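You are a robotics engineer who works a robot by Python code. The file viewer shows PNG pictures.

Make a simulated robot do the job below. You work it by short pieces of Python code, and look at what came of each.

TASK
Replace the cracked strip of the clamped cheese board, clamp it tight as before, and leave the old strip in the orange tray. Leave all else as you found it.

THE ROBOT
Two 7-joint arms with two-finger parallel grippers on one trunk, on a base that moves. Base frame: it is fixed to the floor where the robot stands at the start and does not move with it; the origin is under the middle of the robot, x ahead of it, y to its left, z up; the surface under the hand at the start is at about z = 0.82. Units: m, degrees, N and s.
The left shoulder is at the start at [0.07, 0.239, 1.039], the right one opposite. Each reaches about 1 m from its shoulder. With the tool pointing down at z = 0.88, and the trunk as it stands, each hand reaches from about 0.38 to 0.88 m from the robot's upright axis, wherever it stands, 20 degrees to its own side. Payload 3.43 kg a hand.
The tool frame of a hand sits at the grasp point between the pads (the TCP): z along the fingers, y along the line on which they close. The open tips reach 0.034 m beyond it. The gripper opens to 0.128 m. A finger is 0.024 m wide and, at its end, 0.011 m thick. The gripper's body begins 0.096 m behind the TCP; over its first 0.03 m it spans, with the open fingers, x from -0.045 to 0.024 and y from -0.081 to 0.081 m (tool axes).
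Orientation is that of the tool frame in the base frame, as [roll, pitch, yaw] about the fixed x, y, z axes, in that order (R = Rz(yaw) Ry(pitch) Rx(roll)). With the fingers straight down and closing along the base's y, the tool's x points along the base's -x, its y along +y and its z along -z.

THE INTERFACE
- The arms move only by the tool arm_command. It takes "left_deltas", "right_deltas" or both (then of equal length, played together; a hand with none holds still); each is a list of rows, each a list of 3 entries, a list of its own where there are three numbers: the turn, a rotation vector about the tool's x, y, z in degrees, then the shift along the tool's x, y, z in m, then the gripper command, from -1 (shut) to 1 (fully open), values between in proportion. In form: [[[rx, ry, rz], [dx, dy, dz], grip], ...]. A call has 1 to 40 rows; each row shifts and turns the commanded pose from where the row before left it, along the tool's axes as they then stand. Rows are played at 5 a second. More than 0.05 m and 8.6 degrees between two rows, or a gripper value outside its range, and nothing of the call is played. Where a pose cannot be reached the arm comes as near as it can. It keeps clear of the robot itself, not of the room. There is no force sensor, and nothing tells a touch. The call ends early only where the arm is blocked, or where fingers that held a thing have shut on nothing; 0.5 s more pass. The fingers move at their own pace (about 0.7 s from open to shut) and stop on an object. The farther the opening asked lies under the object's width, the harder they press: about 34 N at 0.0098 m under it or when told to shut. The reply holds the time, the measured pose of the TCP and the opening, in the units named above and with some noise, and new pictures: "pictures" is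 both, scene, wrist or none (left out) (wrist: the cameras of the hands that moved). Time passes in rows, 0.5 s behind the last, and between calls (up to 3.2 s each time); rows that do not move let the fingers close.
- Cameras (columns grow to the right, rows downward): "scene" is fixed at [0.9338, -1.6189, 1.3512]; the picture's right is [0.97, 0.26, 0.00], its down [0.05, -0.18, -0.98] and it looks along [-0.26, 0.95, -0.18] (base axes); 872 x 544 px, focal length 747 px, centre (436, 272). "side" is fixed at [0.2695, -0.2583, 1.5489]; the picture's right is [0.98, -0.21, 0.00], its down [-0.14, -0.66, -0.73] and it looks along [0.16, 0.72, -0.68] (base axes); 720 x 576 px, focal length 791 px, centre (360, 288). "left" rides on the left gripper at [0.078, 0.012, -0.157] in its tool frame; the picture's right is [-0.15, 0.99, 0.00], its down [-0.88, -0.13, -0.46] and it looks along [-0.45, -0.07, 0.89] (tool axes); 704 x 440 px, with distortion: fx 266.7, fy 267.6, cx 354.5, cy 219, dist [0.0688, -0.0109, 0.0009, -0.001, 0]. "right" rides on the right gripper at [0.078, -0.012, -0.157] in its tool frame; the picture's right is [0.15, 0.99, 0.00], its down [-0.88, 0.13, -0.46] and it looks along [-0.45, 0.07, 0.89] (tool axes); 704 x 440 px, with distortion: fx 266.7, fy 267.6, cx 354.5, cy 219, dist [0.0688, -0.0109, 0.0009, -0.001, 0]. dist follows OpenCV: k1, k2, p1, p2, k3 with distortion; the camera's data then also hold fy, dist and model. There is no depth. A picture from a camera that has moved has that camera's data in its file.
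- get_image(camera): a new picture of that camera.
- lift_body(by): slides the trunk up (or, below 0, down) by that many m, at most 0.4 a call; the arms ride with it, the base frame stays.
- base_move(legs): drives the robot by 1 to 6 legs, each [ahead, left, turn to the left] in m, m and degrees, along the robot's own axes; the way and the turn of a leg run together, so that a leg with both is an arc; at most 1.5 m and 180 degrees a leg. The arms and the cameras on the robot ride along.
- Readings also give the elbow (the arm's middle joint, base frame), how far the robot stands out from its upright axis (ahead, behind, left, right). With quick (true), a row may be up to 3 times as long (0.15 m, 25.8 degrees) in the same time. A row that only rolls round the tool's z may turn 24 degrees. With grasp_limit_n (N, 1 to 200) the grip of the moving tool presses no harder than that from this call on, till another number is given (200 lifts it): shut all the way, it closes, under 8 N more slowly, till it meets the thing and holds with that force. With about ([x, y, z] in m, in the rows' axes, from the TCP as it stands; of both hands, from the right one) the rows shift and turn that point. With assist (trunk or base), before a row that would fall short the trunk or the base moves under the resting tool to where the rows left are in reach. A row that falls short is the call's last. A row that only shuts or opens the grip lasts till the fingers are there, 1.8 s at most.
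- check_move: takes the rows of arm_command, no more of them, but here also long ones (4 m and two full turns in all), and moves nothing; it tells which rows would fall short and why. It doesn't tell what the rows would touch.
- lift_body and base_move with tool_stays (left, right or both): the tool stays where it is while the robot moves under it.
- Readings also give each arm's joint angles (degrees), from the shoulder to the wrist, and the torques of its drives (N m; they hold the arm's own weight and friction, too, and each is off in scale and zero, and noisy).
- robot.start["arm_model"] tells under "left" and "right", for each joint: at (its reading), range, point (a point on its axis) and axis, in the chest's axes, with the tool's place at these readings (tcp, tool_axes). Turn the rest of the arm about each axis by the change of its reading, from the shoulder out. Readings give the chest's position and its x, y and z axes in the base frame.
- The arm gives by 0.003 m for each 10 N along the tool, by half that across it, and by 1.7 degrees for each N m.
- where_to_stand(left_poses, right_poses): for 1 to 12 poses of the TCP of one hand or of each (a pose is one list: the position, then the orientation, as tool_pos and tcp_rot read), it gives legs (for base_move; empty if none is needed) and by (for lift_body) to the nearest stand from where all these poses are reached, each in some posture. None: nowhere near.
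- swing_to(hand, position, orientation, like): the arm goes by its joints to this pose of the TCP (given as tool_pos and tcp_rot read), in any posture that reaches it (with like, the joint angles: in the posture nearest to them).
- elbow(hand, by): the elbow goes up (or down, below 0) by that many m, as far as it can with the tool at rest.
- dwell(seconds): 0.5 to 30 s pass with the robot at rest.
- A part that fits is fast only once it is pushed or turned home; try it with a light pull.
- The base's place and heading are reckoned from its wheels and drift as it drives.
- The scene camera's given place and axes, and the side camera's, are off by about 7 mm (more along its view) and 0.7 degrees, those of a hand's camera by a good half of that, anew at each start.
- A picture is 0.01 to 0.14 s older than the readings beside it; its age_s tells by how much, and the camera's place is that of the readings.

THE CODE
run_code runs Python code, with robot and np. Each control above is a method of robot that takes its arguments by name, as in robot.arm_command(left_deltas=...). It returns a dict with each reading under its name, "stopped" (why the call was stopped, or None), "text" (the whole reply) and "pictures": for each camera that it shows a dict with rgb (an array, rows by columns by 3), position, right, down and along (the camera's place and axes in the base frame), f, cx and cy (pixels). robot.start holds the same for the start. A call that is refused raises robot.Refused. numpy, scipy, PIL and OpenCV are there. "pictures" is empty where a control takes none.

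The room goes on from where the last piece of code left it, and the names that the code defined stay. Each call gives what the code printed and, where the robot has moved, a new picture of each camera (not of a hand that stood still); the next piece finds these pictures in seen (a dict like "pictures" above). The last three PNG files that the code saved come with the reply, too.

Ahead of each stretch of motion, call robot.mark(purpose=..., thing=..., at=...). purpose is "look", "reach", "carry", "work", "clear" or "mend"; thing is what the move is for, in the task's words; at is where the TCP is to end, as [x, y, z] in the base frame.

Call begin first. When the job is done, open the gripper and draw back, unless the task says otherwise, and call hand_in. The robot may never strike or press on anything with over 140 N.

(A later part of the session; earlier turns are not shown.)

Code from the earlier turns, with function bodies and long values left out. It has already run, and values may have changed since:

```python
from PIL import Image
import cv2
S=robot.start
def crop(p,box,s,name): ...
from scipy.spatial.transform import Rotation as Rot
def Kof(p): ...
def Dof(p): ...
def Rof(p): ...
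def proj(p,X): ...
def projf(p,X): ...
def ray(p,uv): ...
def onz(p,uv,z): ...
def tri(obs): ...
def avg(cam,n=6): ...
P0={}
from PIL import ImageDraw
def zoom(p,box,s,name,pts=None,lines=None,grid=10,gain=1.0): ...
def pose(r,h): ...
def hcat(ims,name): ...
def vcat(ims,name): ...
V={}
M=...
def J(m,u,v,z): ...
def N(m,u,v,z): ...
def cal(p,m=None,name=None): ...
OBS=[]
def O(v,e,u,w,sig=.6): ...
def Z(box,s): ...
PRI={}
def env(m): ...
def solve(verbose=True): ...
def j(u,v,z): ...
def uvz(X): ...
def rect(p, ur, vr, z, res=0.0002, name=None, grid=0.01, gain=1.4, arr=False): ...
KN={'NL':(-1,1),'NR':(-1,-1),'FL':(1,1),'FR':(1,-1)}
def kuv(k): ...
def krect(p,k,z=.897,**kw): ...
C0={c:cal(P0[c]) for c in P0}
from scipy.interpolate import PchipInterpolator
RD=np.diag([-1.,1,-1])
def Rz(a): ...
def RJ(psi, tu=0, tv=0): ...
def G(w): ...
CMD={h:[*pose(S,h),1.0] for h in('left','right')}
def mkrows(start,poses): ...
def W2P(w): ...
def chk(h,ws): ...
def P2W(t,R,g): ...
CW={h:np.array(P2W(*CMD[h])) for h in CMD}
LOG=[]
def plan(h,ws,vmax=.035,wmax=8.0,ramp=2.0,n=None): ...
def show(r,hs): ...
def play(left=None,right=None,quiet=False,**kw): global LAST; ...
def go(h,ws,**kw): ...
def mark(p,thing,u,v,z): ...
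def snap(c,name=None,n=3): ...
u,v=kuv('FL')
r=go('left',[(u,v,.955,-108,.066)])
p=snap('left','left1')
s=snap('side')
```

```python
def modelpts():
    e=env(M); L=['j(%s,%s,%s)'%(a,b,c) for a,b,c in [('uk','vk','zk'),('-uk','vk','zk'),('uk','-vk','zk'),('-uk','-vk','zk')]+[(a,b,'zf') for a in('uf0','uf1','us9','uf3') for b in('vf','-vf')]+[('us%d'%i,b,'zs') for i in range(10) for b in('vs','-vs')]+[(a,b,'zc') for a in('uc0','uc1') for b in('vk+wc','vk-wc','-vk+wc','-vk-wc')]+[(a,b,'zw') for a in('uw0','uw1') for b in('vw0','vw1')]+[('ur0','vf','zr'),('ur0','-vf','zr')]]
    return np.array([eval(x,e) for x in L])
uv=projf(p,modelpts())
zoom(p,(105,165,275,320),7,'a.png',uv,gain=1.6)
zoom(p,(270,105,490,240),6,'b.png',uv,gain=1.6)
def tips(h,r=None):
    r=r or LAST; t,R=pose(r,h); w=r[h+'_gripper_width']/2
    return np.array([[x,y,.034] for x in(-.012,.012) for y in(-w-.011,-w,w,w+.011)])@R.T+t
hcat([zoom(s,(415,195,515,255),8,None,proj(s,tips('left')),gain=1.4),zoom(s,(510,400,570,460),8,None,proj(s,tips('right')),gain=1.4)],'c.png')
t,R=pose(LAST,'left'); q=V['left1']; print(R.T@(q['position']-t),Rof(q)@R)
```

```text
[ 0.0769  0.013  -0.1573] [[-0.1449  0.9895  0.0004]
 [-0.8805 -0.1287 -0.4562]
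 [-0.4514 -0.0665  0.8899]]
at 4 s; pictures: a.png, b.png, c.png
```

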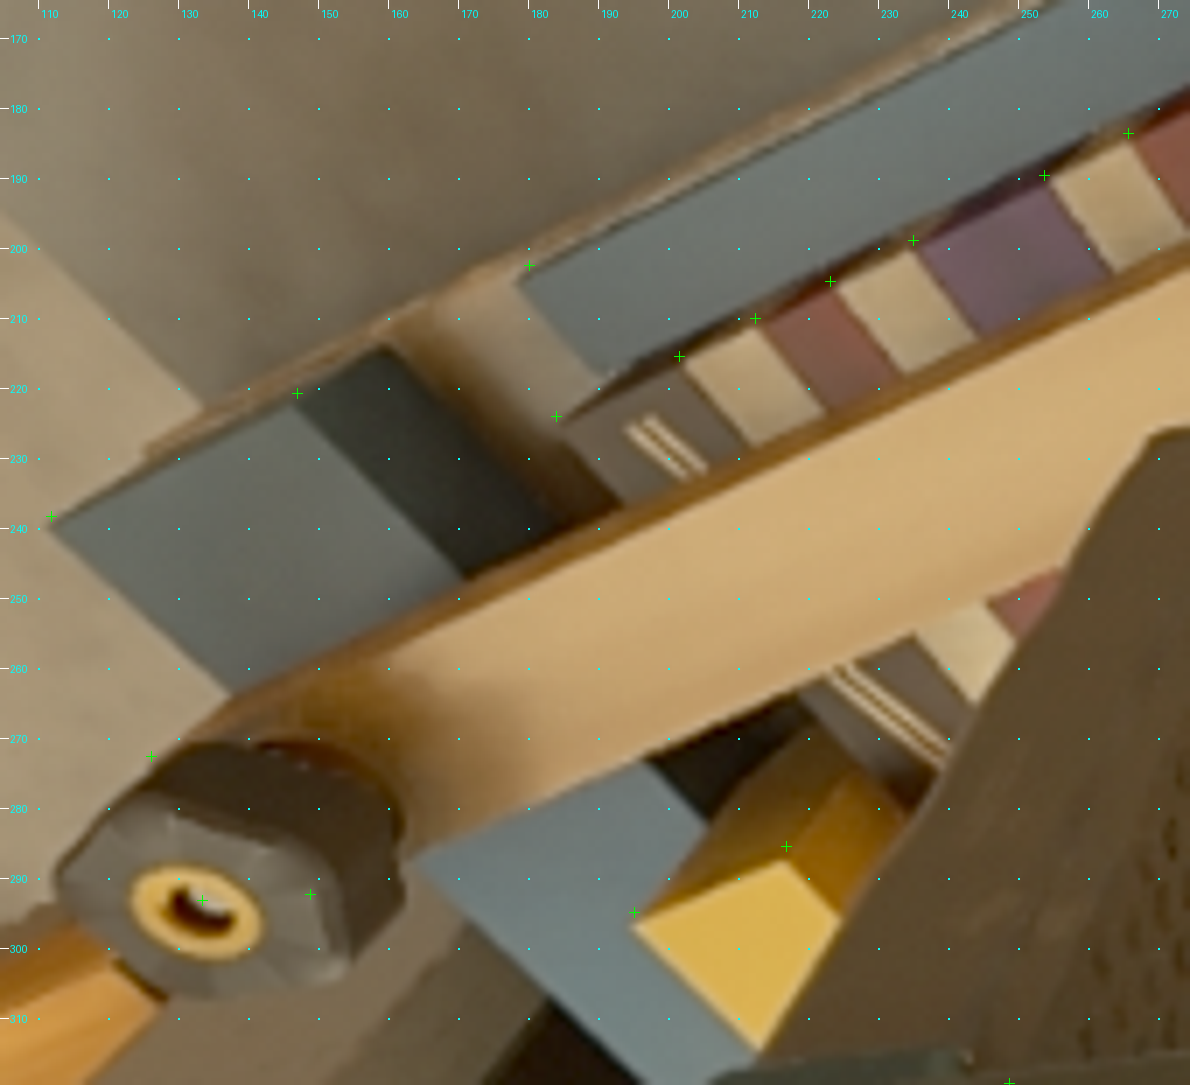

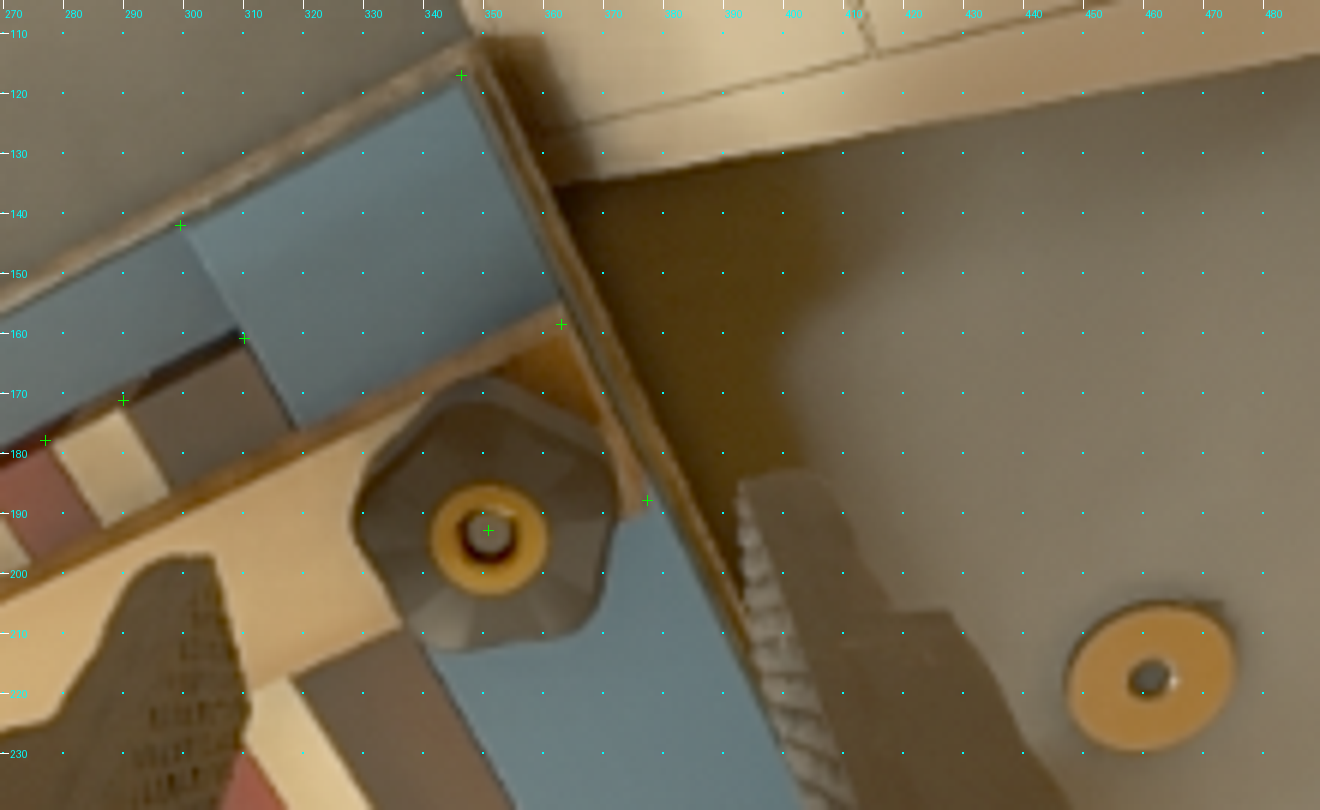

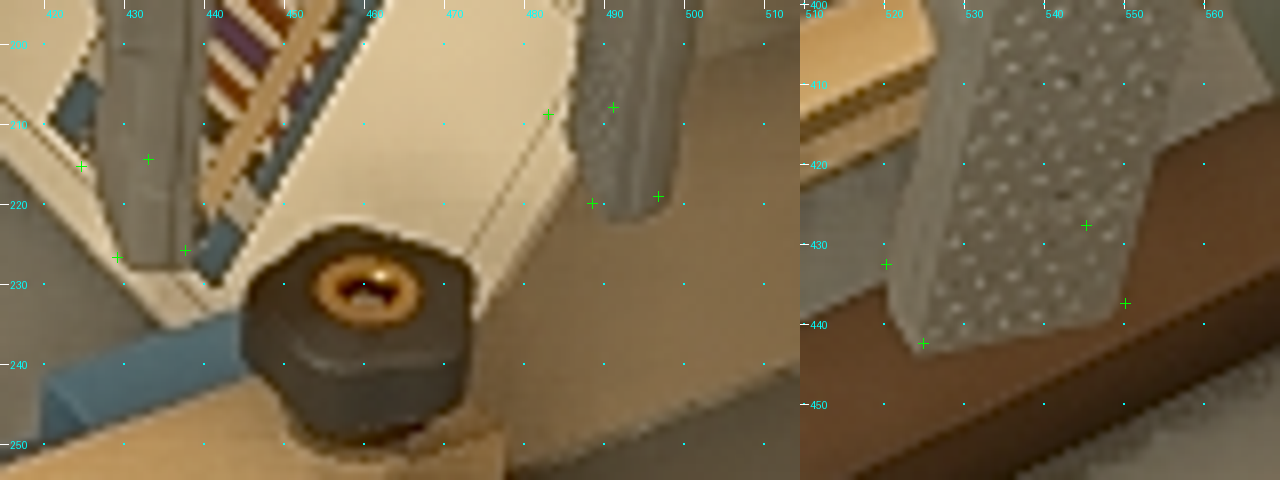

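```python
for h,sg in(('left',1),('right',-1)):
    V[h+'T']=dict(P0[h],position=np.array([.0778,.0118*sg,-.157]),right=np.array([-.1455*sg,.9894,0]),down=np.array([-.881,-.1296*sg,-.4553]),along=np.array([-.4505,-.0663*sg,.8903]),t=np.zeros(3),R=np.eye(3))
old=[o for o in OBS if o[4].startswith('T(')]; OBS[:]=[o for o in OBS if not o[4].startswith('T(')]
for v_,c,uv,sig,e in old: O(v_[:-1]+'T',e.replace("0',","T',"),*uv,sig)
def addview(n,st=.0006,sr=.08):
    for k in 'xyz': M[n+'_'+k]=0; PRI[n+'_'+k]=(0,st)
    for k in 'abc': M[n+'_'+k]=0; PRI[n+'_'+k]=(0,sr)
for n in('left0','right0','left1'): addview(n)
z=Z((105,165),7)
for e,xy in [('j(-uk,vk,zk)',(197,912)),('j(uf0,vf,zf)',(49,528)),('j(uf1,vf,zf)',(291,403)),('j(uf1,vf,zb)',(386,341)),('j(ur0,vf,zr)',(515,283)),('j(us0,vs,zs)',(559,427)),('j(us1,vs,zs)',(681,366)),('j(us2,vs,zs)',(757,326)),('j(us3,vs,zs)',(832,289)),('j(us4,vs,zs)',(912,249)),('j(us5,vs,zs)',(1047,181)),('j(us6,vs,zs)',(1131,138)),('j(uw0,vw1,zw)',(631,927)),('j(uw1,vw1,zw)',(784,859))]: O('left1',e,*z(*xy))
z=Z((270,105),6)
for e,xy in [('j(uk,vk,zk)',(490,540)),('j(uf3,vf,zf)',(459,84)),('j(us9,vf,zf)',(184,229)),('j(us9,vs,zs)',(246,344)),('j(us8,vs,zs)',(122,407)),('j(us7,vs,zs)',(49,444)),('j(uc1,vk+wc,zc)',(559,329)),('j(uc1,vk-wc,zc)',(645,513)),('np.array([wx,wy,wz])',(1151,678))]: O('left1',e,*z(*xy))
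for e,xy in [('fw,-.0335',(214,555)),('-fw,-.0335',(251,716)),('fw,.0335',(738,479))]: O('leftT',"T('leftT',%s,.034)"%e,*z(*xy),.6)
z=Z((415,195),8)
O('side0',"T('left1',-fw,-.0335,.034)",*z(193,270),1);O('side0',"T('left1',-fw,.0335,.034)",*z(602,222),1)
z=Z((510,400),8)
O('side0',"T('right0',fw,.064,.034)",*z(122,354),1.2);O('side0',"T('right0',-fw,.064,.034)",*z(314,318),1.2)
solve()
```

```text
x0 0.4783(0.0005), y0 0.4046(0.0004), th 15.2824(0.1010), zt 0.8193(0.0010), zb 0.8374(0.0009), zf 0.8577(0.0008), zs 0.8582(0.0008), zc 0.8763(0.0008), zk 0.9021(0.0007), zr 0.8423(0.0010), zw 0.8823(0.0008), uf0 -0.1422(0.0004), uf1 -0.0941(0.0004), uf3 0.1420(0.0006), uk 0.1219(0.0003), uc0 -0.1415(0.0004), uc1 0.1412(0.0005), vf 0.1194(0.0003), vs 0.0996(0.0003), vk 0.0679(0.0002), wc 0.0157(0.0002), uw0 -0.0931(0.0004), uw1 -0.0636(0.0004), vw0 -0.0288(0.0004), vw1 0.0289(0.0004), ur0 -0.0634(0.0004), nx 0.5441(0.0007), ny 0.2024(0.0007), nth 14.7436(0.3074), nl 0.1000(0.0004), nw 0.0119(0.0002), nh 0.0201(0.0006), wx 0.6938(0.0009), wy 0.4163(0.0008), wz 0.8229(0.0011), fw 0.0118(0.0001), us0 -0.0625(0.0006), us1 -0.0395(0.0004), us2 -0.0253(0.0004), us3 -0.0116(0.0004), us4 0.0032(0.0004), us5 0.0267(0.0005), us6 0.0413(0.0006), us7 0.0550(0.0006), us8 0.0697(0.0005), us9 0.0932(0.0004), side_x 0.0022(0.0025), side_y -0.0003(0.0024), side_z 0.0027(0.0018), side_a -0.0744(0.1514), side_b -0.2870(0.1492), side_c -0.5755(0.1243), left_x 0.0038(0.0006), left_y -0.0057(0.0006), left_z -0.0024(0.0005), left_a -0.0473(0.1608), left_b 0.2992(0.1371), left_c 0.0097(0.0918), right_x 0.0011(0.0007), right_y 0.0024(0.0007), right_z 0.0007(0.0005), right_a 0.1867(0.1849), right_b 0.0802(0.1562), right_c 0.0448(0.1021), scene_x 0.0005(0.0063), scene_y 0.0014(0.0064), scene_z 0.0026(0.0055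), scene_a 0.5935(0.1853), scene_b -0.2730(0.1796), scene_c -0.2475(0.1991), left0_x -0.0000(0.0005), left0_y -0.0001(0.0005), left0_z -0.0009(0.0006), left0_a 0.0158(0.0725), left0_b 0.0286(0.0723), left0_c 0.0360(0.0672), right0_x 0.0005(0.0006), right0_y 0.0007(0.0006), right0_z -0.0000(0.0006), right0_a 0.0492(0.0799), right0_b -0.0220(0.0757), right0_c -0.0563(0.0787), left1_x -0.0003(0.0005), left1_y -0.0001(0.0005), left1_z 0.0002(0.0005), left1_a -0.0214(0.0746), left1_b 0.0233(0.0706), left1_c -0.0210(0.0689)
rms 0.702995862285764
side0 j(us4,-vs,zs) [0.026  2.1865]
side0 j(us5,-vs,zs) [0.7854 1.8159]
right0 j(ur0,-vf,zr) [1.4292 0.0798]
right0 n(nl,-nw,zt+nh) [ 3.1757 -0.7089]
at 4 s; pictures: none, as the robot has not moved
```

```python
u,v=kuv('FL')
mark('reach','far left clamp knob',u,v,.916)
a=plan('left',[(u+.0007,v,.9155,-108,.056)],vmax=.02)
b=a[-1].copy(); b[4]=0
r=play(left=np.vstack([a,b]))
p=snap('left','left2'); s=snap('side')
hcat([krect(p,'FL',.902),zoom(s,(415,195,515,265),6,None,gain=1.4)],'a.png')
```

```text
left t=6.3 uvz [0.1211 0.0649 0.9155] err mm [-1.5 -3.   0. ] rot err [ 0.16 -0.16 -0.08] w 0.0378 
   q [122.3, 64.6, -117.1, 93.2, 103.0, -91.5, -67.2] tau [12.38, -7.39, 11.09, -0.44, 0.53, -0.58, 0.06]
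at 6 s; pictures: scene, left, side, a.png
```

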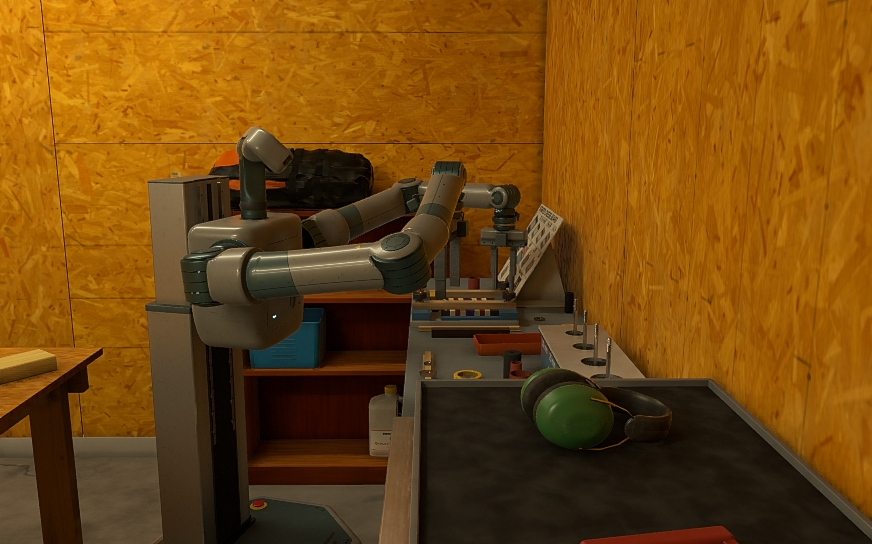

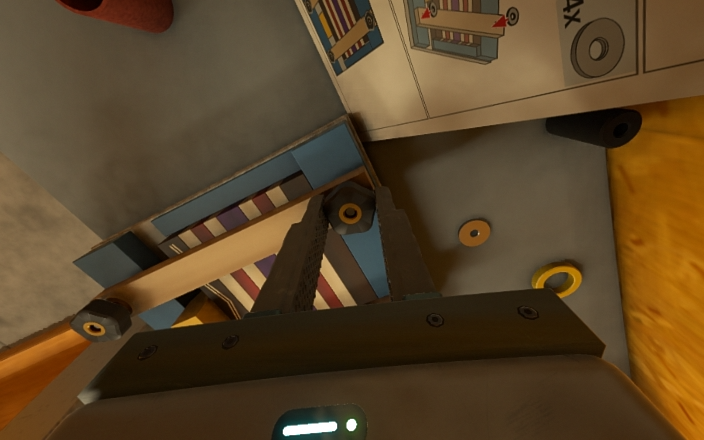

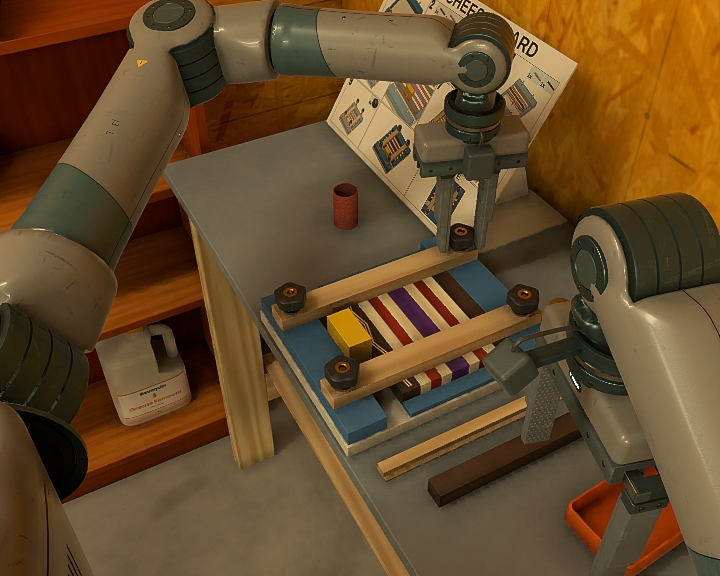

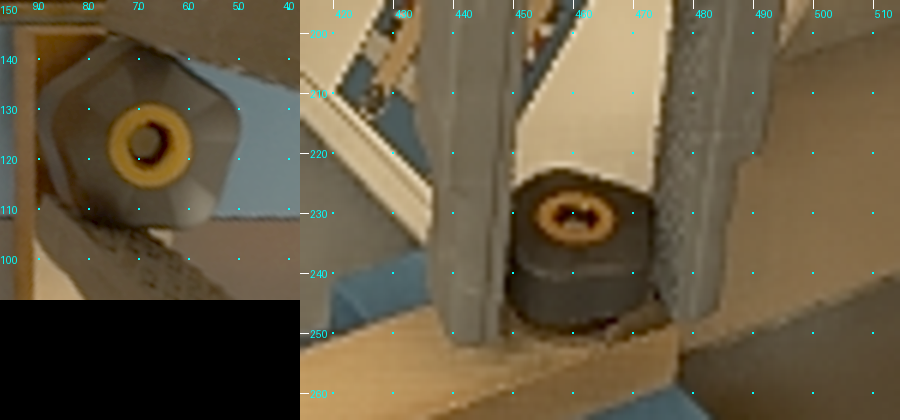

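```python
def tcp_from_cam(p,h):
    # p: calibrated picture ; gives tool pose
    q=cal(V[h+'T']); R=Rof(p).T@Rof(q); return p['position']-R@q['position'],R
def ring(p,u,v,z,rad=.014):
    a,us,vs=rect(p,(u-rad,u+rad),(v-rad,v+rad),z,.0001,arr=True); a=a.astype(float)
    f=cv2.GaussianBlur(a[...,0]-a[...,2],(0,0),2); thr=(np.percentile(f,90)+np.percentile(f,30))/2
    m=(f>thr).astype(np.uint8); cs,_=cv2.findContours(m,cv2.RETR_EXTERNAL,cv2.CHAIN_APPROX_NONE); c=max(cs,key=cv2.contourArea); c=cv2.convexHull(c)
    mm=cv2.moments(c); return np.array([us[0]-mm['m01']/mm['m00']*.0001,vs[0]-mm['m10']/mm['m00']*.0001,np.sqrt(mm['m00']/np.pi)*.0001])
for n in('left0','left1','left2'):
    q=cal(V[n]); t,R=tcp_from_cam(q,'left'); print(n,uvz(t),uvz(V[n]['t']),ring(q,*kuv('FL'),.902),ring(q,*kuv('NL'),.902))
q=dict(seen['left'],cam='left'); print(uvz(tcp_from_cam(cal(q),'left')[0]),q['age_s'])
print(LAST['text'])
```

```text
left0 [0.0226 0.1943 1.0394] [0.0222 0.195  1.0395] [0.1221 0.068  0.0086] [-0.1209  0.0685  0.0083]
left1 [0.122  0.067  0.9573] [0.1212 0.0684 0.9569] [0.1219 0.067  0.0083] [-0.1222  0.0674  0.0086]
left2 [0.122  0.0659 0.9166] [0.1211 0.0649 0.9155] [0.1227 0.0677 0.0083] [-0.1206  0.0682  0.0084]
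[0.122  0.0659 0.9166] 0.048
time: 6.3
left_tool_pos: [0.578, 0.4991, 0.9155]
left_tcp_rot: [179.9, -0.2, 87.2]
left_gripper_width: 0.0378
left_joint angles: [122.3, 64.6, -117.1, 93.2, 103.0, -91.5, -67.2]
left_joint torques: [12.38, -7.39, 11.09, -0.44, 0.53, -0.58, 0.06]
left_elbow: [0.257, 0.6122, 1.1362]
right_tool_pos: [0.5204, 0.0606, 1.0007]
right_tcp_rot: [-180.0, 0.0, -180.0]
right_gripper_width: 0.1278
right_joint angles: [95.3, 4.8, -64.6, 94.4, 97.8, -115.3, 92.6]
right_joint torques: [19.82, -0.09, 12.76, 0.96, 0.52, -0.03, -0.13]
right_elbow: [0.4941, -0.2447, 1.0924]
left joints allow a turn about the tool's z of: [100.0, -240.0]
trunk travel left (down, up): [-0.519, 0.421]
robot x, y, heading: [-0.0044, -0.0023, 0.4]
stands out: [0.644, 0.299, 0.694, 0.314]
chest position: [0.0054, 0.0017, 1.0384]
chest axes: [[1.0, 0.0, -0.0042], [0.0, 1.0, -0.0021], [0.0042, 0.0021, 1.0]]
at 6 s; pictures: none, as the robot has not moved
```

```python
def turnrows(c,off,psi0,psi1,z0,z1,step=8,w=0,ref=None,ramp=1.5):
    ref=psi0 if ref is None else ref
    n=int(np.ceil(abs(psi1-psi0)/step+ramp)); rp=min(ramp,n/2)
    tt=np.linspace(0,n,n*50+1); vel=np.minimum(1,np.minimum(tt,n-tt)/rp); cc=np.r_[0,np.cumsum((vel[1:]+vel[:-1])/2)]; f=(cc/cc[-1])[50::50]
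    out=[]
    for x in f:
        ps=psi0+(psi1-psi0)*x; o=Rz(ps-ref)[:2,:2]@off
        out.append([c[0]+o[0],c[1]+o[1],z0+(z1-z0)*x,ps,w,0,0])
    return np.array(out)
cFL=np.array([.1223,.0677]); off=np.array([-.0006,-.0015])
mark('work','far left clamp knob',*cFL,.916)
r=play(left=turnrows(cFL,off,-108,-66,.9155,.9157))
p=snap('left','left3'); s=snap('side')
print(uvz(tcp_from_cam(p,'left')[0]),ring(p,*kuv('FL'),.902))
hcat([krect(p,'FL',.902),zoom(s,(415,195,515,265),6,None,gain=1.4)],'a.png')
```

```text
left t=8.1 uvz [0.1242 0.0653 0.9174] err mm [ 1.4 -0.9  1.7] rot err [ 0.17 -0.14 -0.18] w 0.0378 
   q [124.2, 63.8, -120.1, 92.9, 104.0, -90.4, -25.7] tau [13.84, -8.44, 11.59, 0.19, 1.35, -0.51, 0.23]
[0.1238 0.0653 0.9175] [0.1233 0.0668 0.0083]
at 8 s; pictures: scene, left, side, a.png
```

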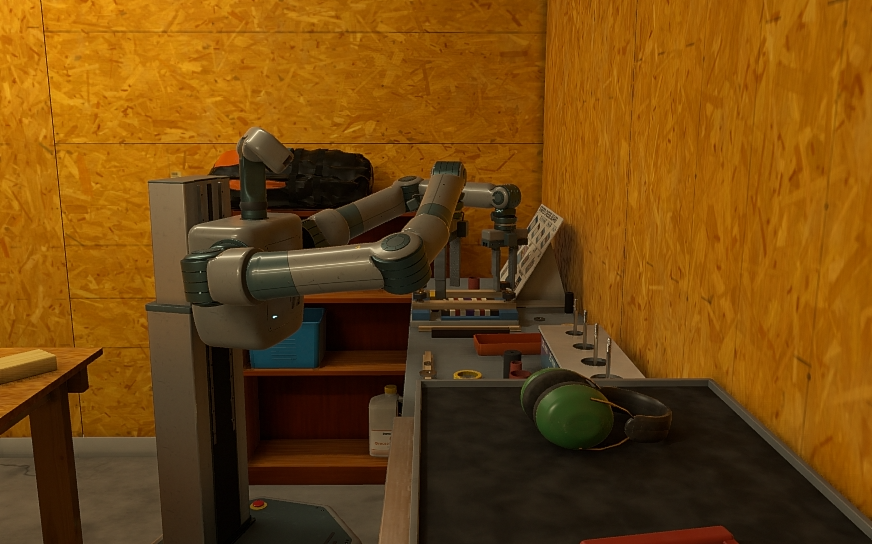

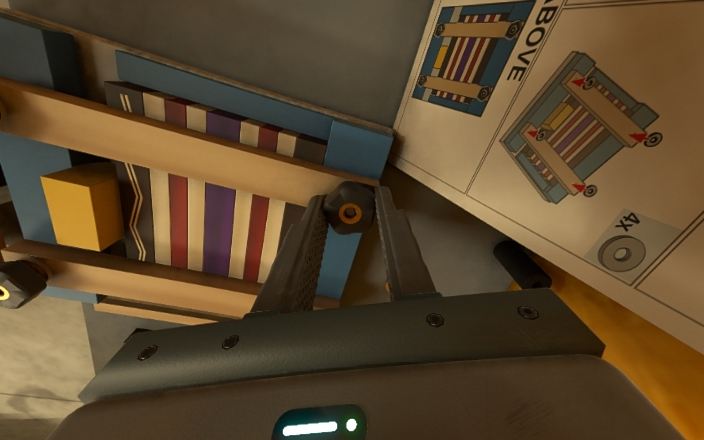

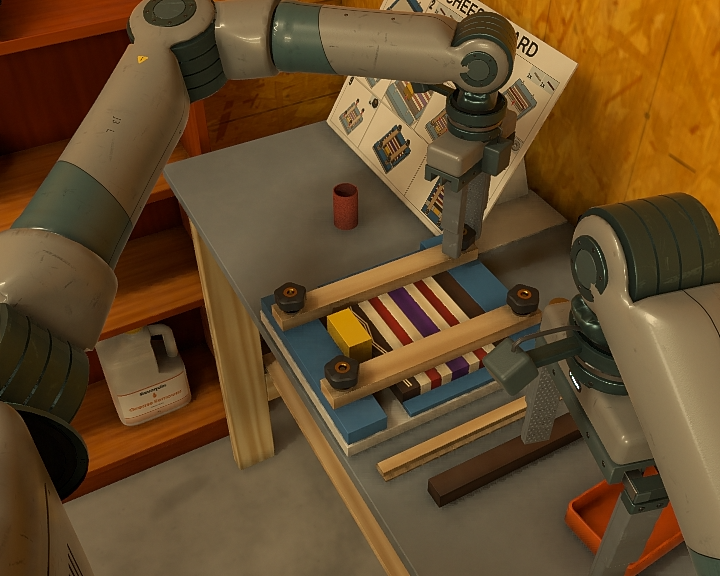

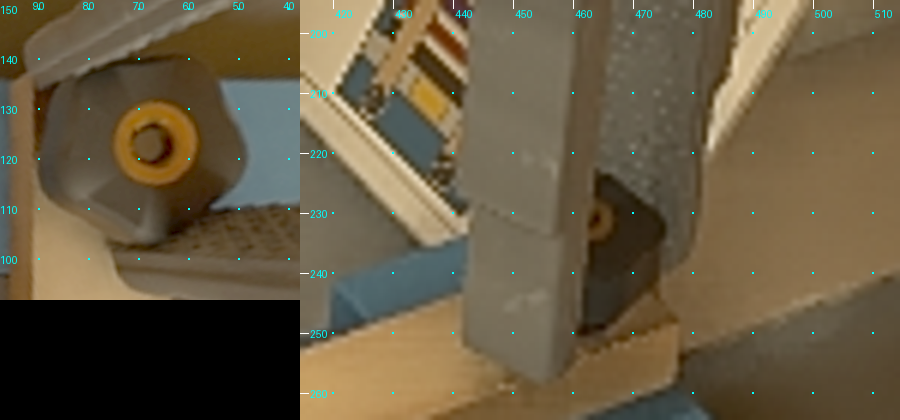

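```python
def roll(h,c,dpsi,step=18,ramp=1.5,w=0,pre=[],post=[],**kw):
    global LAST
    w0=CW[h].copy(); off=w0[:2]-np.array(c)
    A=turnrows(c,off,w0[3],w0[3]+dpsi,w0[2],w0[2],step=step,w=w,ramp=ramp)
    d=np.diff(np.r_[w0[3],A[:,3]])
    ab=CMD[h][1].T@(j(c[0],c[1],w0[2])-j(*w0[:3]))
    rows=[[[0,0,0],[0,0,0],G(x)] for x in pre]+[[[0,0,-float(x)],[0,0,0],G(w)] for x in d]+[[[0,0,0],[0,0,0],G(x)] for x in post]
    if np.linalg.norm(ab)>1e-5: kw['about']=ab.tolist()
    r=robot.arm_command(**{h+'_deltas':rows},pictures='none',**kw)
    R2=CMD[h][1]@Rz(-dpsi); CMD[h]=[CMD[h][0]+CMD[h][1]@ab-R2@ab,R2,rows[-1][2]]
    CW[h]=A[-1].copy(); CW[h][4]=post[-1] if post else w
    LAST=r; LOG.append((r,{k:CW[k].copy() for k in CW})); show(r,[h])
    if r['stopped']: raise RuntimeError('stopped')
    return r
r=roll('left',cFL+[.0003,-.0002],138)
p=snap('left','left4'); s=snap('side',n=4); sc=snap('scene',n=6)
print(uvz(tcp_from_cam(p,'left')[0]),ring(p,*kuv('FL'),.902))
vcat([hcat([krect(p,'FL',.902),zoom(P0['side'],(435,210,485,260),8,None,gain=1.4),zoom(s,(435,210,485,260),8,None,gain=1.4)],None),hcat([zoom(P0['scene'],(485,265,525,305),12,None,gain=1.5),zoom(sc,(485,265,525,305),12,None,gain=1.5)],None)],'a.png')
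```

```text
left t=10.6 uvz [0.1226 0.0708 0.9157] err mm [-0.7  2.1  0. ] rot err [0.25 0.13 0.12] w 0.0378 
   q [124.8, 63.9, -120.9, 92.6, 104.0, -90.5, 112.1] tau [12.38, -9.62, 13.76, 1.42, 2.45, 0.57, 0.15]
[0.1243 0.0712 0.9183] [0.124  0.0701 0.0083]
at 11 s; pictures: scene, left, side, a.png
```

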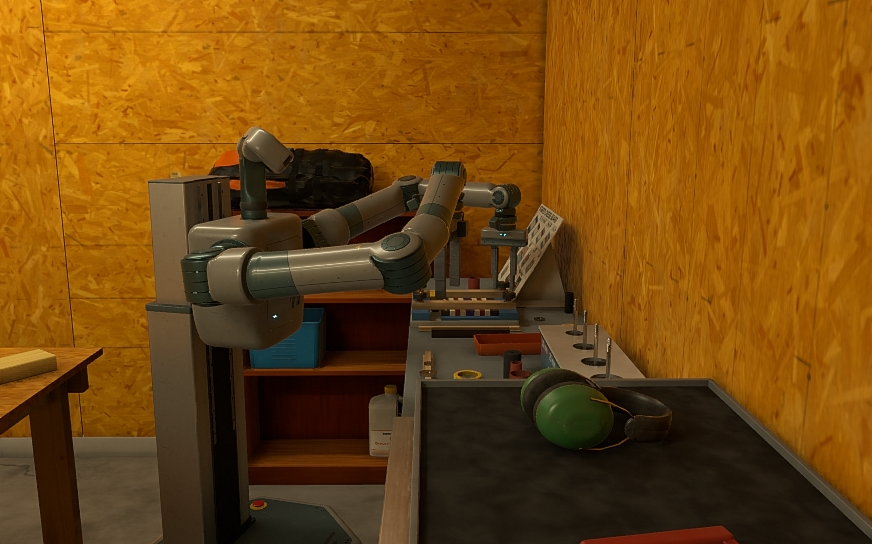

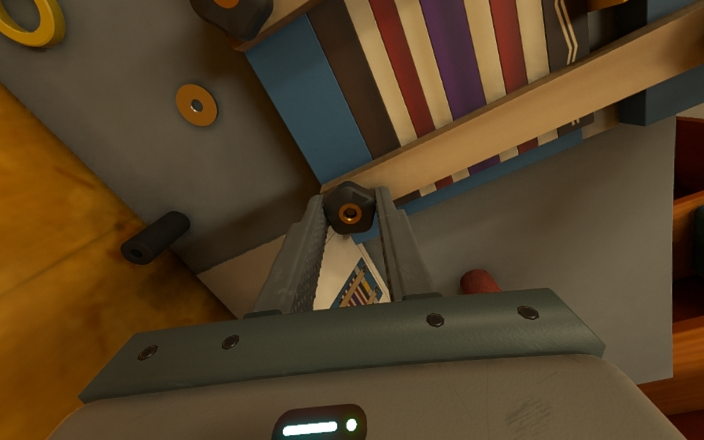

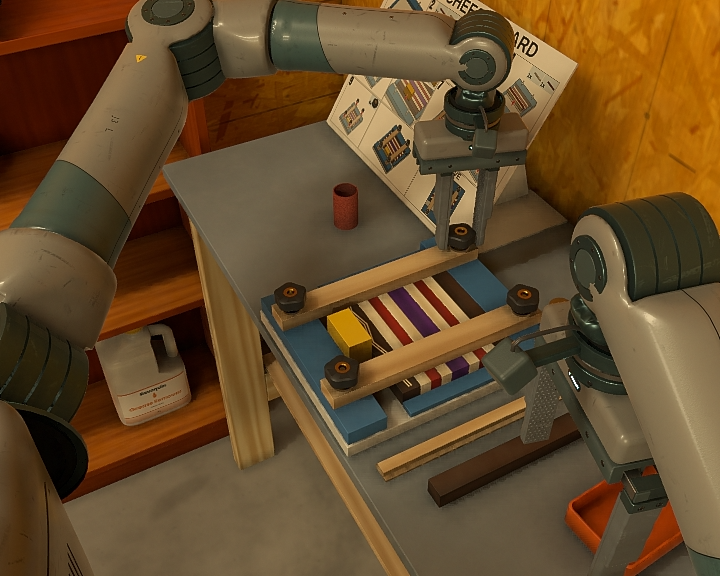

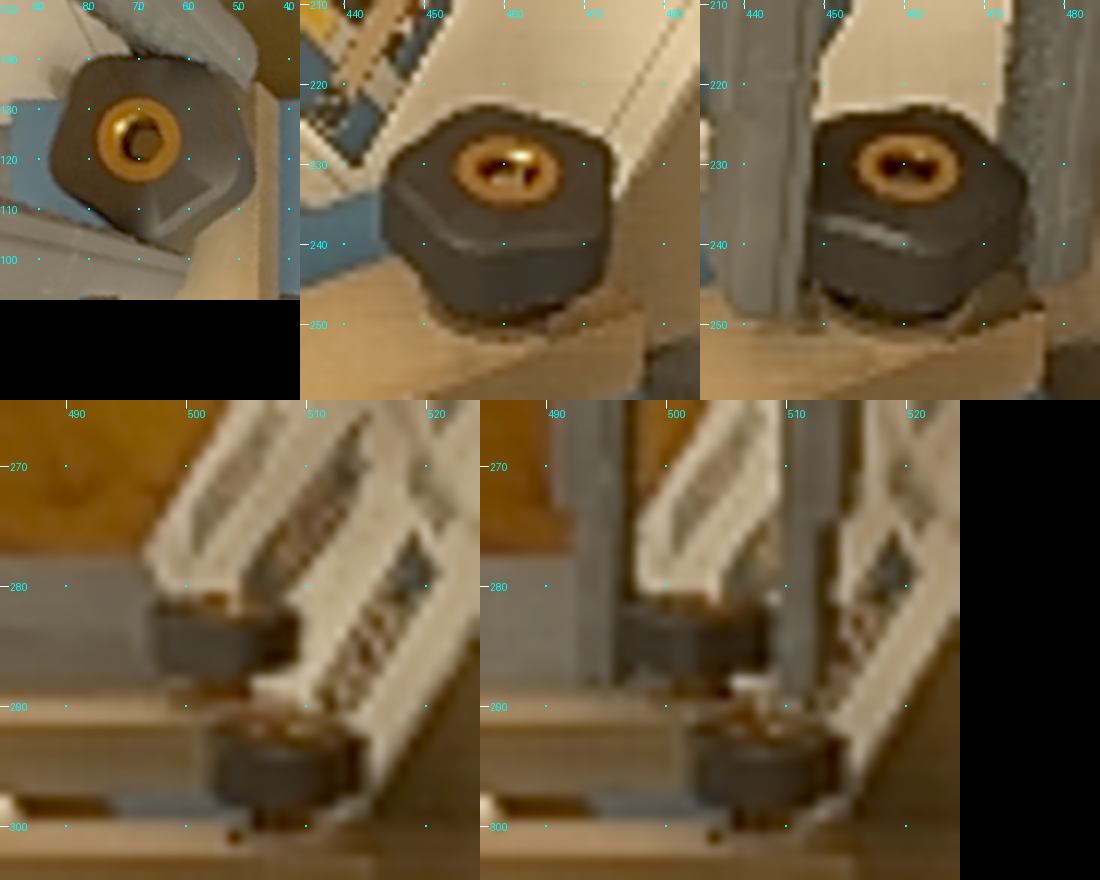

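```python
def hop(k,psi,zg=.916,zh=.956,w=.058):
    u,v=kuv(k); w0=CW['left'].copy(); p0=w0[3]
    o=w0.copy(); o[4]=w
    f=lambda x:p0+(psi-p0)*x
    CW['left'][4]=w
    a=plan('left',[(w0[0],w0[1],zh-.012,f(.15),w),((u+w0[0])/2,(v+w0[1])/2,zh+.004,f(.5),w),(u,v,zh-.012,f(.85),w),(u,v,zg,psi,w)],vmax=.025,wmax=8.3)
    CW['left'][4]=w0[4]
    b=a[-1].copy(); b[4]=0
    return np.vstack([o,a,b])
A=hop('FR',-108); print(len(A)); print(A[:, :5])
print(robot.check_move(left_deltas=mkrows(CMD['left'],[W2P(w) for w in A]))['text'])
mark('reach','far right clamp knob',*kuv('FR'),.916)
r=play(left=A)
p=snap('left','left5')
print(uvz(tcp_from_cam(p,'left')[0]),ring(p,*kuv('FR'),.902))
```

```text
26
[[   0.1233    0.0687    0.9157   72.        0.058 ]
 [   0.1233    0.0687    0.9183   69.9545    0.058 ]
 [   0.1233    0.0687    0.9263   63.8182    0.058 ]
 [   0.1233    0.0687    0.9358   55.6364    0.058 ]
 [   0.1233    0.0687    0.9427   47.4545    0.058 ]
 [   0.1233    0.0676    0.9465   39.2727    0.058 ]
 [   0.1232    0.0627    0.9498   31.0909    0.058 ]
 [   0.1231    0.0548    0.9527   22.9091    0.058 ]
 [   0.123     0.0447    0.9552   14.7273    0.058 ]
 [   0.1229    0.0333    0.9572    6.5455    0.058 ]
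 [   0.1228    0.0215    0.9587   -1.6364    0.058 ]
 [   0.1227    0.0103    0.9597   -9.8182    0.058 ]
 [   0.1226    0.0004    0.96    -18.        0.058 ]
 [   0.1225   -0.0095    0.9597  -26.1818    0.058 ]
 [   0.1224   -0.0207    0.9587  -34.3636    0.058 ]
 [   0.1222   -0.0325    0.9572  -42.5455    0.058 ]
 [   0.1221   -0.0439    0.9552  -50.7273    0.058 ]
 [   0.122    -0.054     0.9527  -58.9091    0.058 ]
 [   0.1219   -0.0619    0.9497  -67.0909    0.058 ]
 [   0.1219   -0.0668    0.9465  -75.2727    0.058 ]
 [   0.1219   -0.0679    0.9427  -83.4545    0.058 ]
 [   0.1219   -0.0679    0.9359  -91.6364    0.058 ]
 [   0.1219   -0.0679    0.9264  -99.8182    0.058 ]
 [   0.1219   -0.0679    0.9186 -105.9545    0.058 ]
 [   0.1219   -0.0679    0.916  -108.        0.058 ]
 [   0.1219   -0.0679    0.916  -108.        0.    ]]
every row is in reach
left t=17.2 uvz [ 0.1209 -0.0695  0.9168] err mm [-1.  -1.6  0.8] rot err [ 0.06  0.19 -0.08] w 0.0378 
   q [112.8, 53.2, -105.6, 95.6, 103.5, -91.5, -52.0] tau [15.82, -3.68, 11.57, -1.78, 0.22, -1.05, 0.08]
[ 0.122  -0.0704  0.9173] [ 0.1226 -0.0687  0.0082]
at 17 s; pictures: scene, left, side
```

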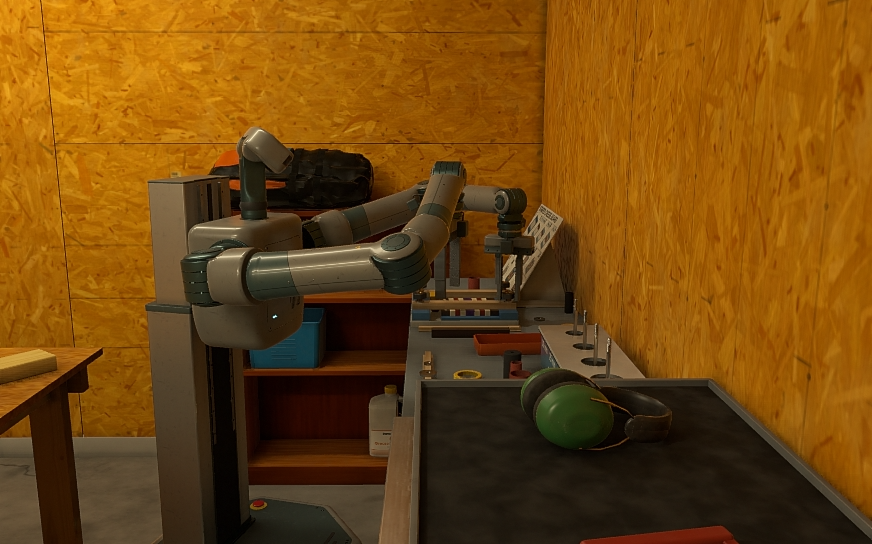

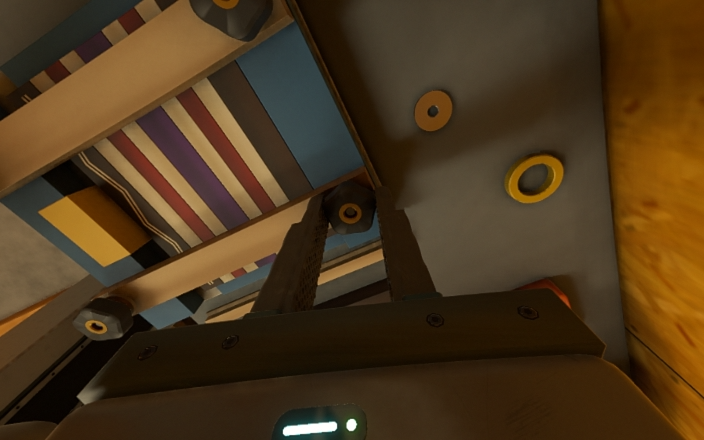

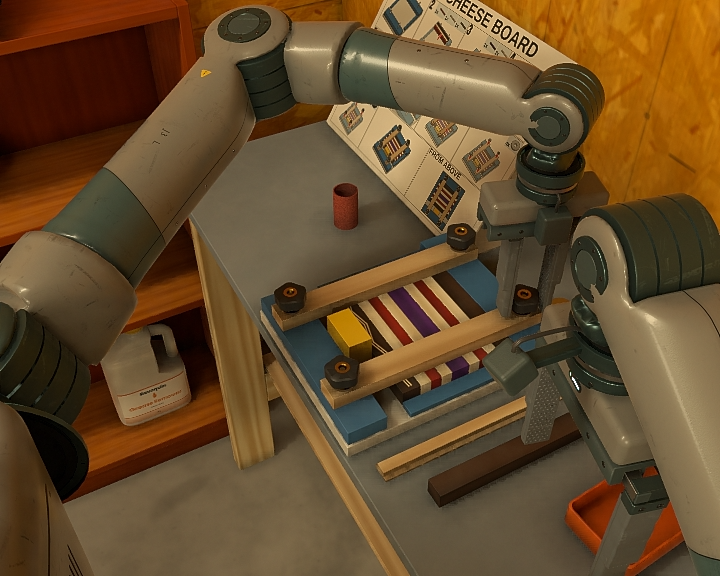

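```python
def rebase(h,d):
    CW[h][:3]+=d; CMD[h][0]=CMD[h][0]+Rz(M['th'])@np.array(d)
rebase('left',[-.0005,-.0017,.001])
mark('work','far right clamp knob',*kuv('FR'),.917)
r=roll('left',CW['left'][:2]+[.0005,.0016],180,ramp=2)
p=snap('left','left6')
print(uvz(tcp_from_cam(p,'left')[0]),ring(p,*kuv('FR'),.902)); im1=krect(p,'FR',.902)
A=hop('NR',-108)
t=robot.check_move(left_deltas=mkrows(CMD['left'],[W2P(w) for w in A]+[W2P((*kuv('NR'),.916,x,0)) for x in(-60,0,40,72)]))['text']; print(t)
assert 'every row' in t
mark('reach','near right clamp knob',*kuv('NR'),.916)
r=play(left=A)
p=snap('left','left7')
print(uvz(tcp_from_cam(p,'left')[0]),ring(p,*kuv('NR'),.902)); hcat([im1,krect(p,'NR',.902)],'a.png')
```

```text
left t=20.2 uvz [ 0.1235 -0.0658  0.9181] err mm [1.1 0.6 1.1] rot err [ 0.16 -0.16 -0.18] w 0.0378 
   q [122.5, 51.0, -120.5, 95.6, 108.8, -84.0, 125.4] tau [14.91, -6.2, 10.9, -0.61, 1.34, -0.72, 0.18]
[ 0.1239 -0.0648  0.9182] [ 0.1236 -0.0661  0.0083]
every row is in reach
left t=26.8 uvz [-0.1221 -0.0672  0.9164] err mm [-0.2  0.7  0.4] rot err [-0.13 -0.06  0.02] w 0.0378 
   q [120.1, 66.4, -101.1, 140.5, 110.0, -91.4, -19.5] tau [10.01, -5.17, 8.98, -2.02, 0.55, -0.74, -0.04]
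[-0.1218 -0.0675  0.9166] [-0.122  -0.0685  0.0083]
at 27 s; pictures: scene, left, side, a.png
```

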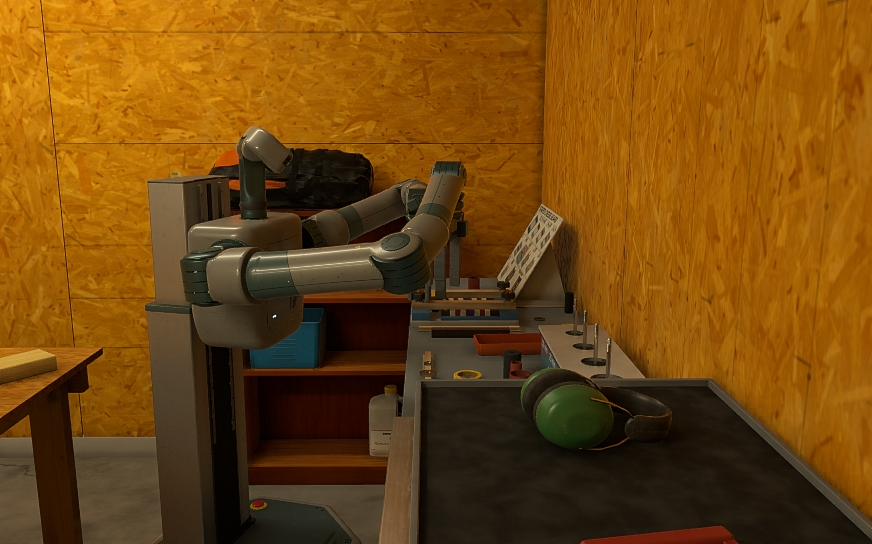

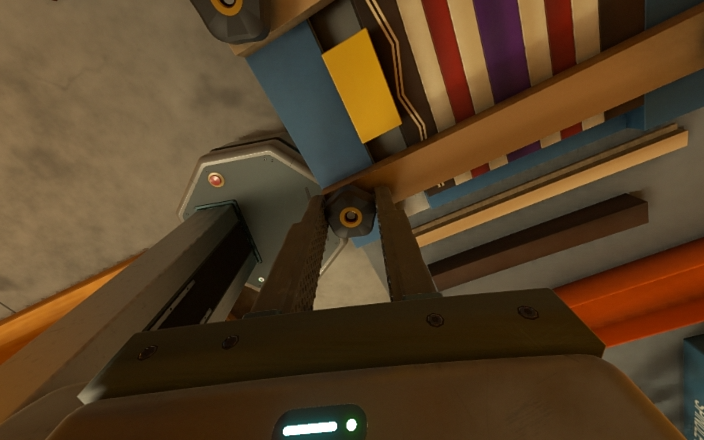

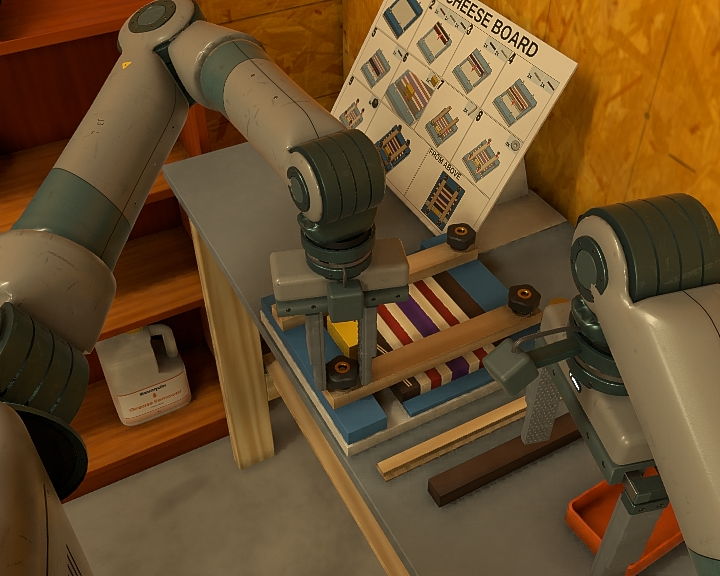

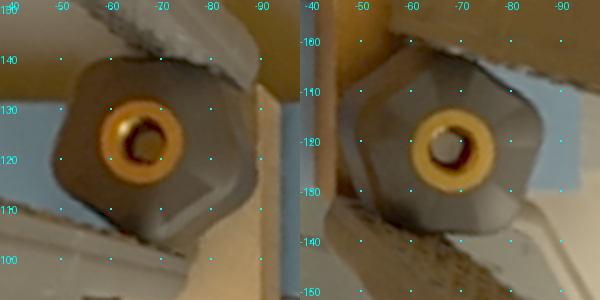

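```python
s=snap('side',n=4); sc=snap('scene',n=6)
vcat([hcat([zoom(P0['side'],(430,215,560,335),5,None,gain=1.4),zoom(s,(430,215,560,335),5,None,gain=1.4)],None),hcat([zoom(P0['scene'],(485,270,530,315),12,None,gain=1.5),zoom(sc,(485,270,530,315),12,None,gain=1.5)],None)],'a.png')
s0=cal(P0['side'])
for k in('FL','FR','NR'): print(k,ring(s0,*kuv(k),.902,.0125),ring(s,*kuv(k),.902,.0125))
```

```text
FL [0.1222 0.0682 0.0087] [0.1227 0.0688 0.0087]
FR [ 0.1222 -0.0679  0.0085] [ 0.1226 -0.0674  0.0084]
NR [-0.1219 -0.068   0.0083] [-0.1218 -0.068   0.0083]
at 27 s; pictures: a.png
```

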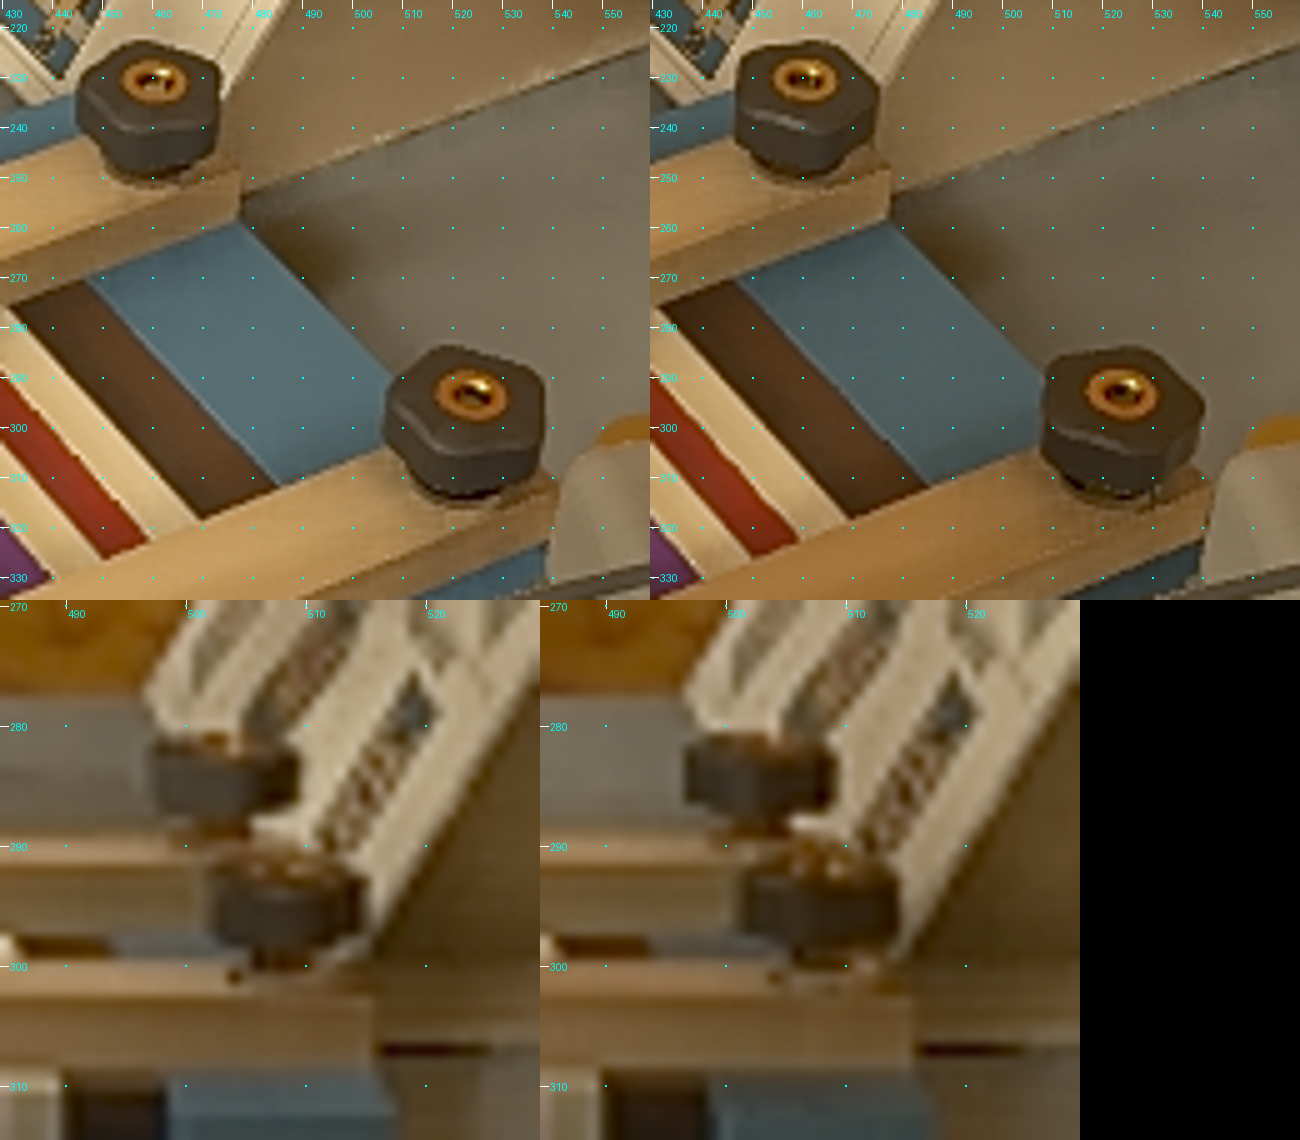

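```python
mark('work','near right clamp knob',*kuv('NR'),.916)
r=roll('left',CW['left'][:2]+[0,-.0003],180,ramp=2)
p=snap('left','left8')
print(uvz(tcp_from_cam(p,'left')[0]),ring(p,*kuv('NR'),.9026)); im1=krect(p,'NR',.902)
A=hop('NL',-108)
t=robot.check_move(left_deltas=mkrows(CMD['left'],[W2P(w) for w in A]+[W2P((*kuv('NL'),.916,x,0)) for x in(-60,0,40,72)]))['text']; print(t)
assert 'every row' in t
mark('reach','near left clamp knob',*kuv('NL'),.916)
r=play(left=A)
p=snap('left','left9')
a,b=uvz(tcp_from_cam(p,'left')[0]),ring(p,*kuv('NL'),.902); print(a,b); im2=krect(p,'NL',.902)
assert np.linalg.norm(a[:2]-b[:2])<.0025 and .035<r['left_gripper_width']<.04
mark('work','near left clamp knob',*kuv('NL'),.916)
r=roll('left',CW['left'][:2]+(b[:2]-a[:2])+[.0002,.0007],180,ramp=2)
p=snap('left','left10')
print(uvz(tcp_from_cam(p,'left')[0]),ring(p,*kuv('NL'),.9026)); hcat([im1,im2,krect(p,'NL',.902)],'a.png')
```

```text
left t=29.8 uvz [-0.1218 -0.0686  0.9161] err mm [ 0.1 -0.2  0.1] rot err [ 0.1  -0.03  0.42] w 0.0378 
   q [132.1, 64.3, -115.5, 140.3, 110.9, -85.5, 158.9] tau [9.31, -7.39, 8.72, -2.0, 1.04, 0.45, 0.06]
[-0.1203 -0.0692  0.9172] [-0.12   -0.0682  0.0083]
every row is in reach
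left t=36.4 uvz [-0.1218  0.067   0.9158] err mm [ 0.  -0.9 -0.2] rot err [-0.1   0.03  0.22] w 0.0378 
   q [120.6, 88.4, -97.6, 136.9, 107.7, -104.7, -41.9] tau [5.21, -6.71, 8.41, -1.33, 0.34, -0.95, 0.02]
[-0.1213  0.0678  0.9172] [-0.1215  0.0672  0.0083]
left t=39.3 uvz [-0.1215  0.0687  0.9174] err mm [0.4 0.8 1.4] rot err [ 0.16 -0.16 -0.18] w 0.0378 
   q [110.3, 88.2, -86.9, 137.0, 107.5, -105.3, 138.2] tau [5.69, -5.03, 8.18, -0.94, 0.82, 0.03, 0.13]
[-0.1205  0.0699  0.9171] [-0.1205  0.07    0.0082]
at 39 s; pictures: scene, left, side, a.png
```

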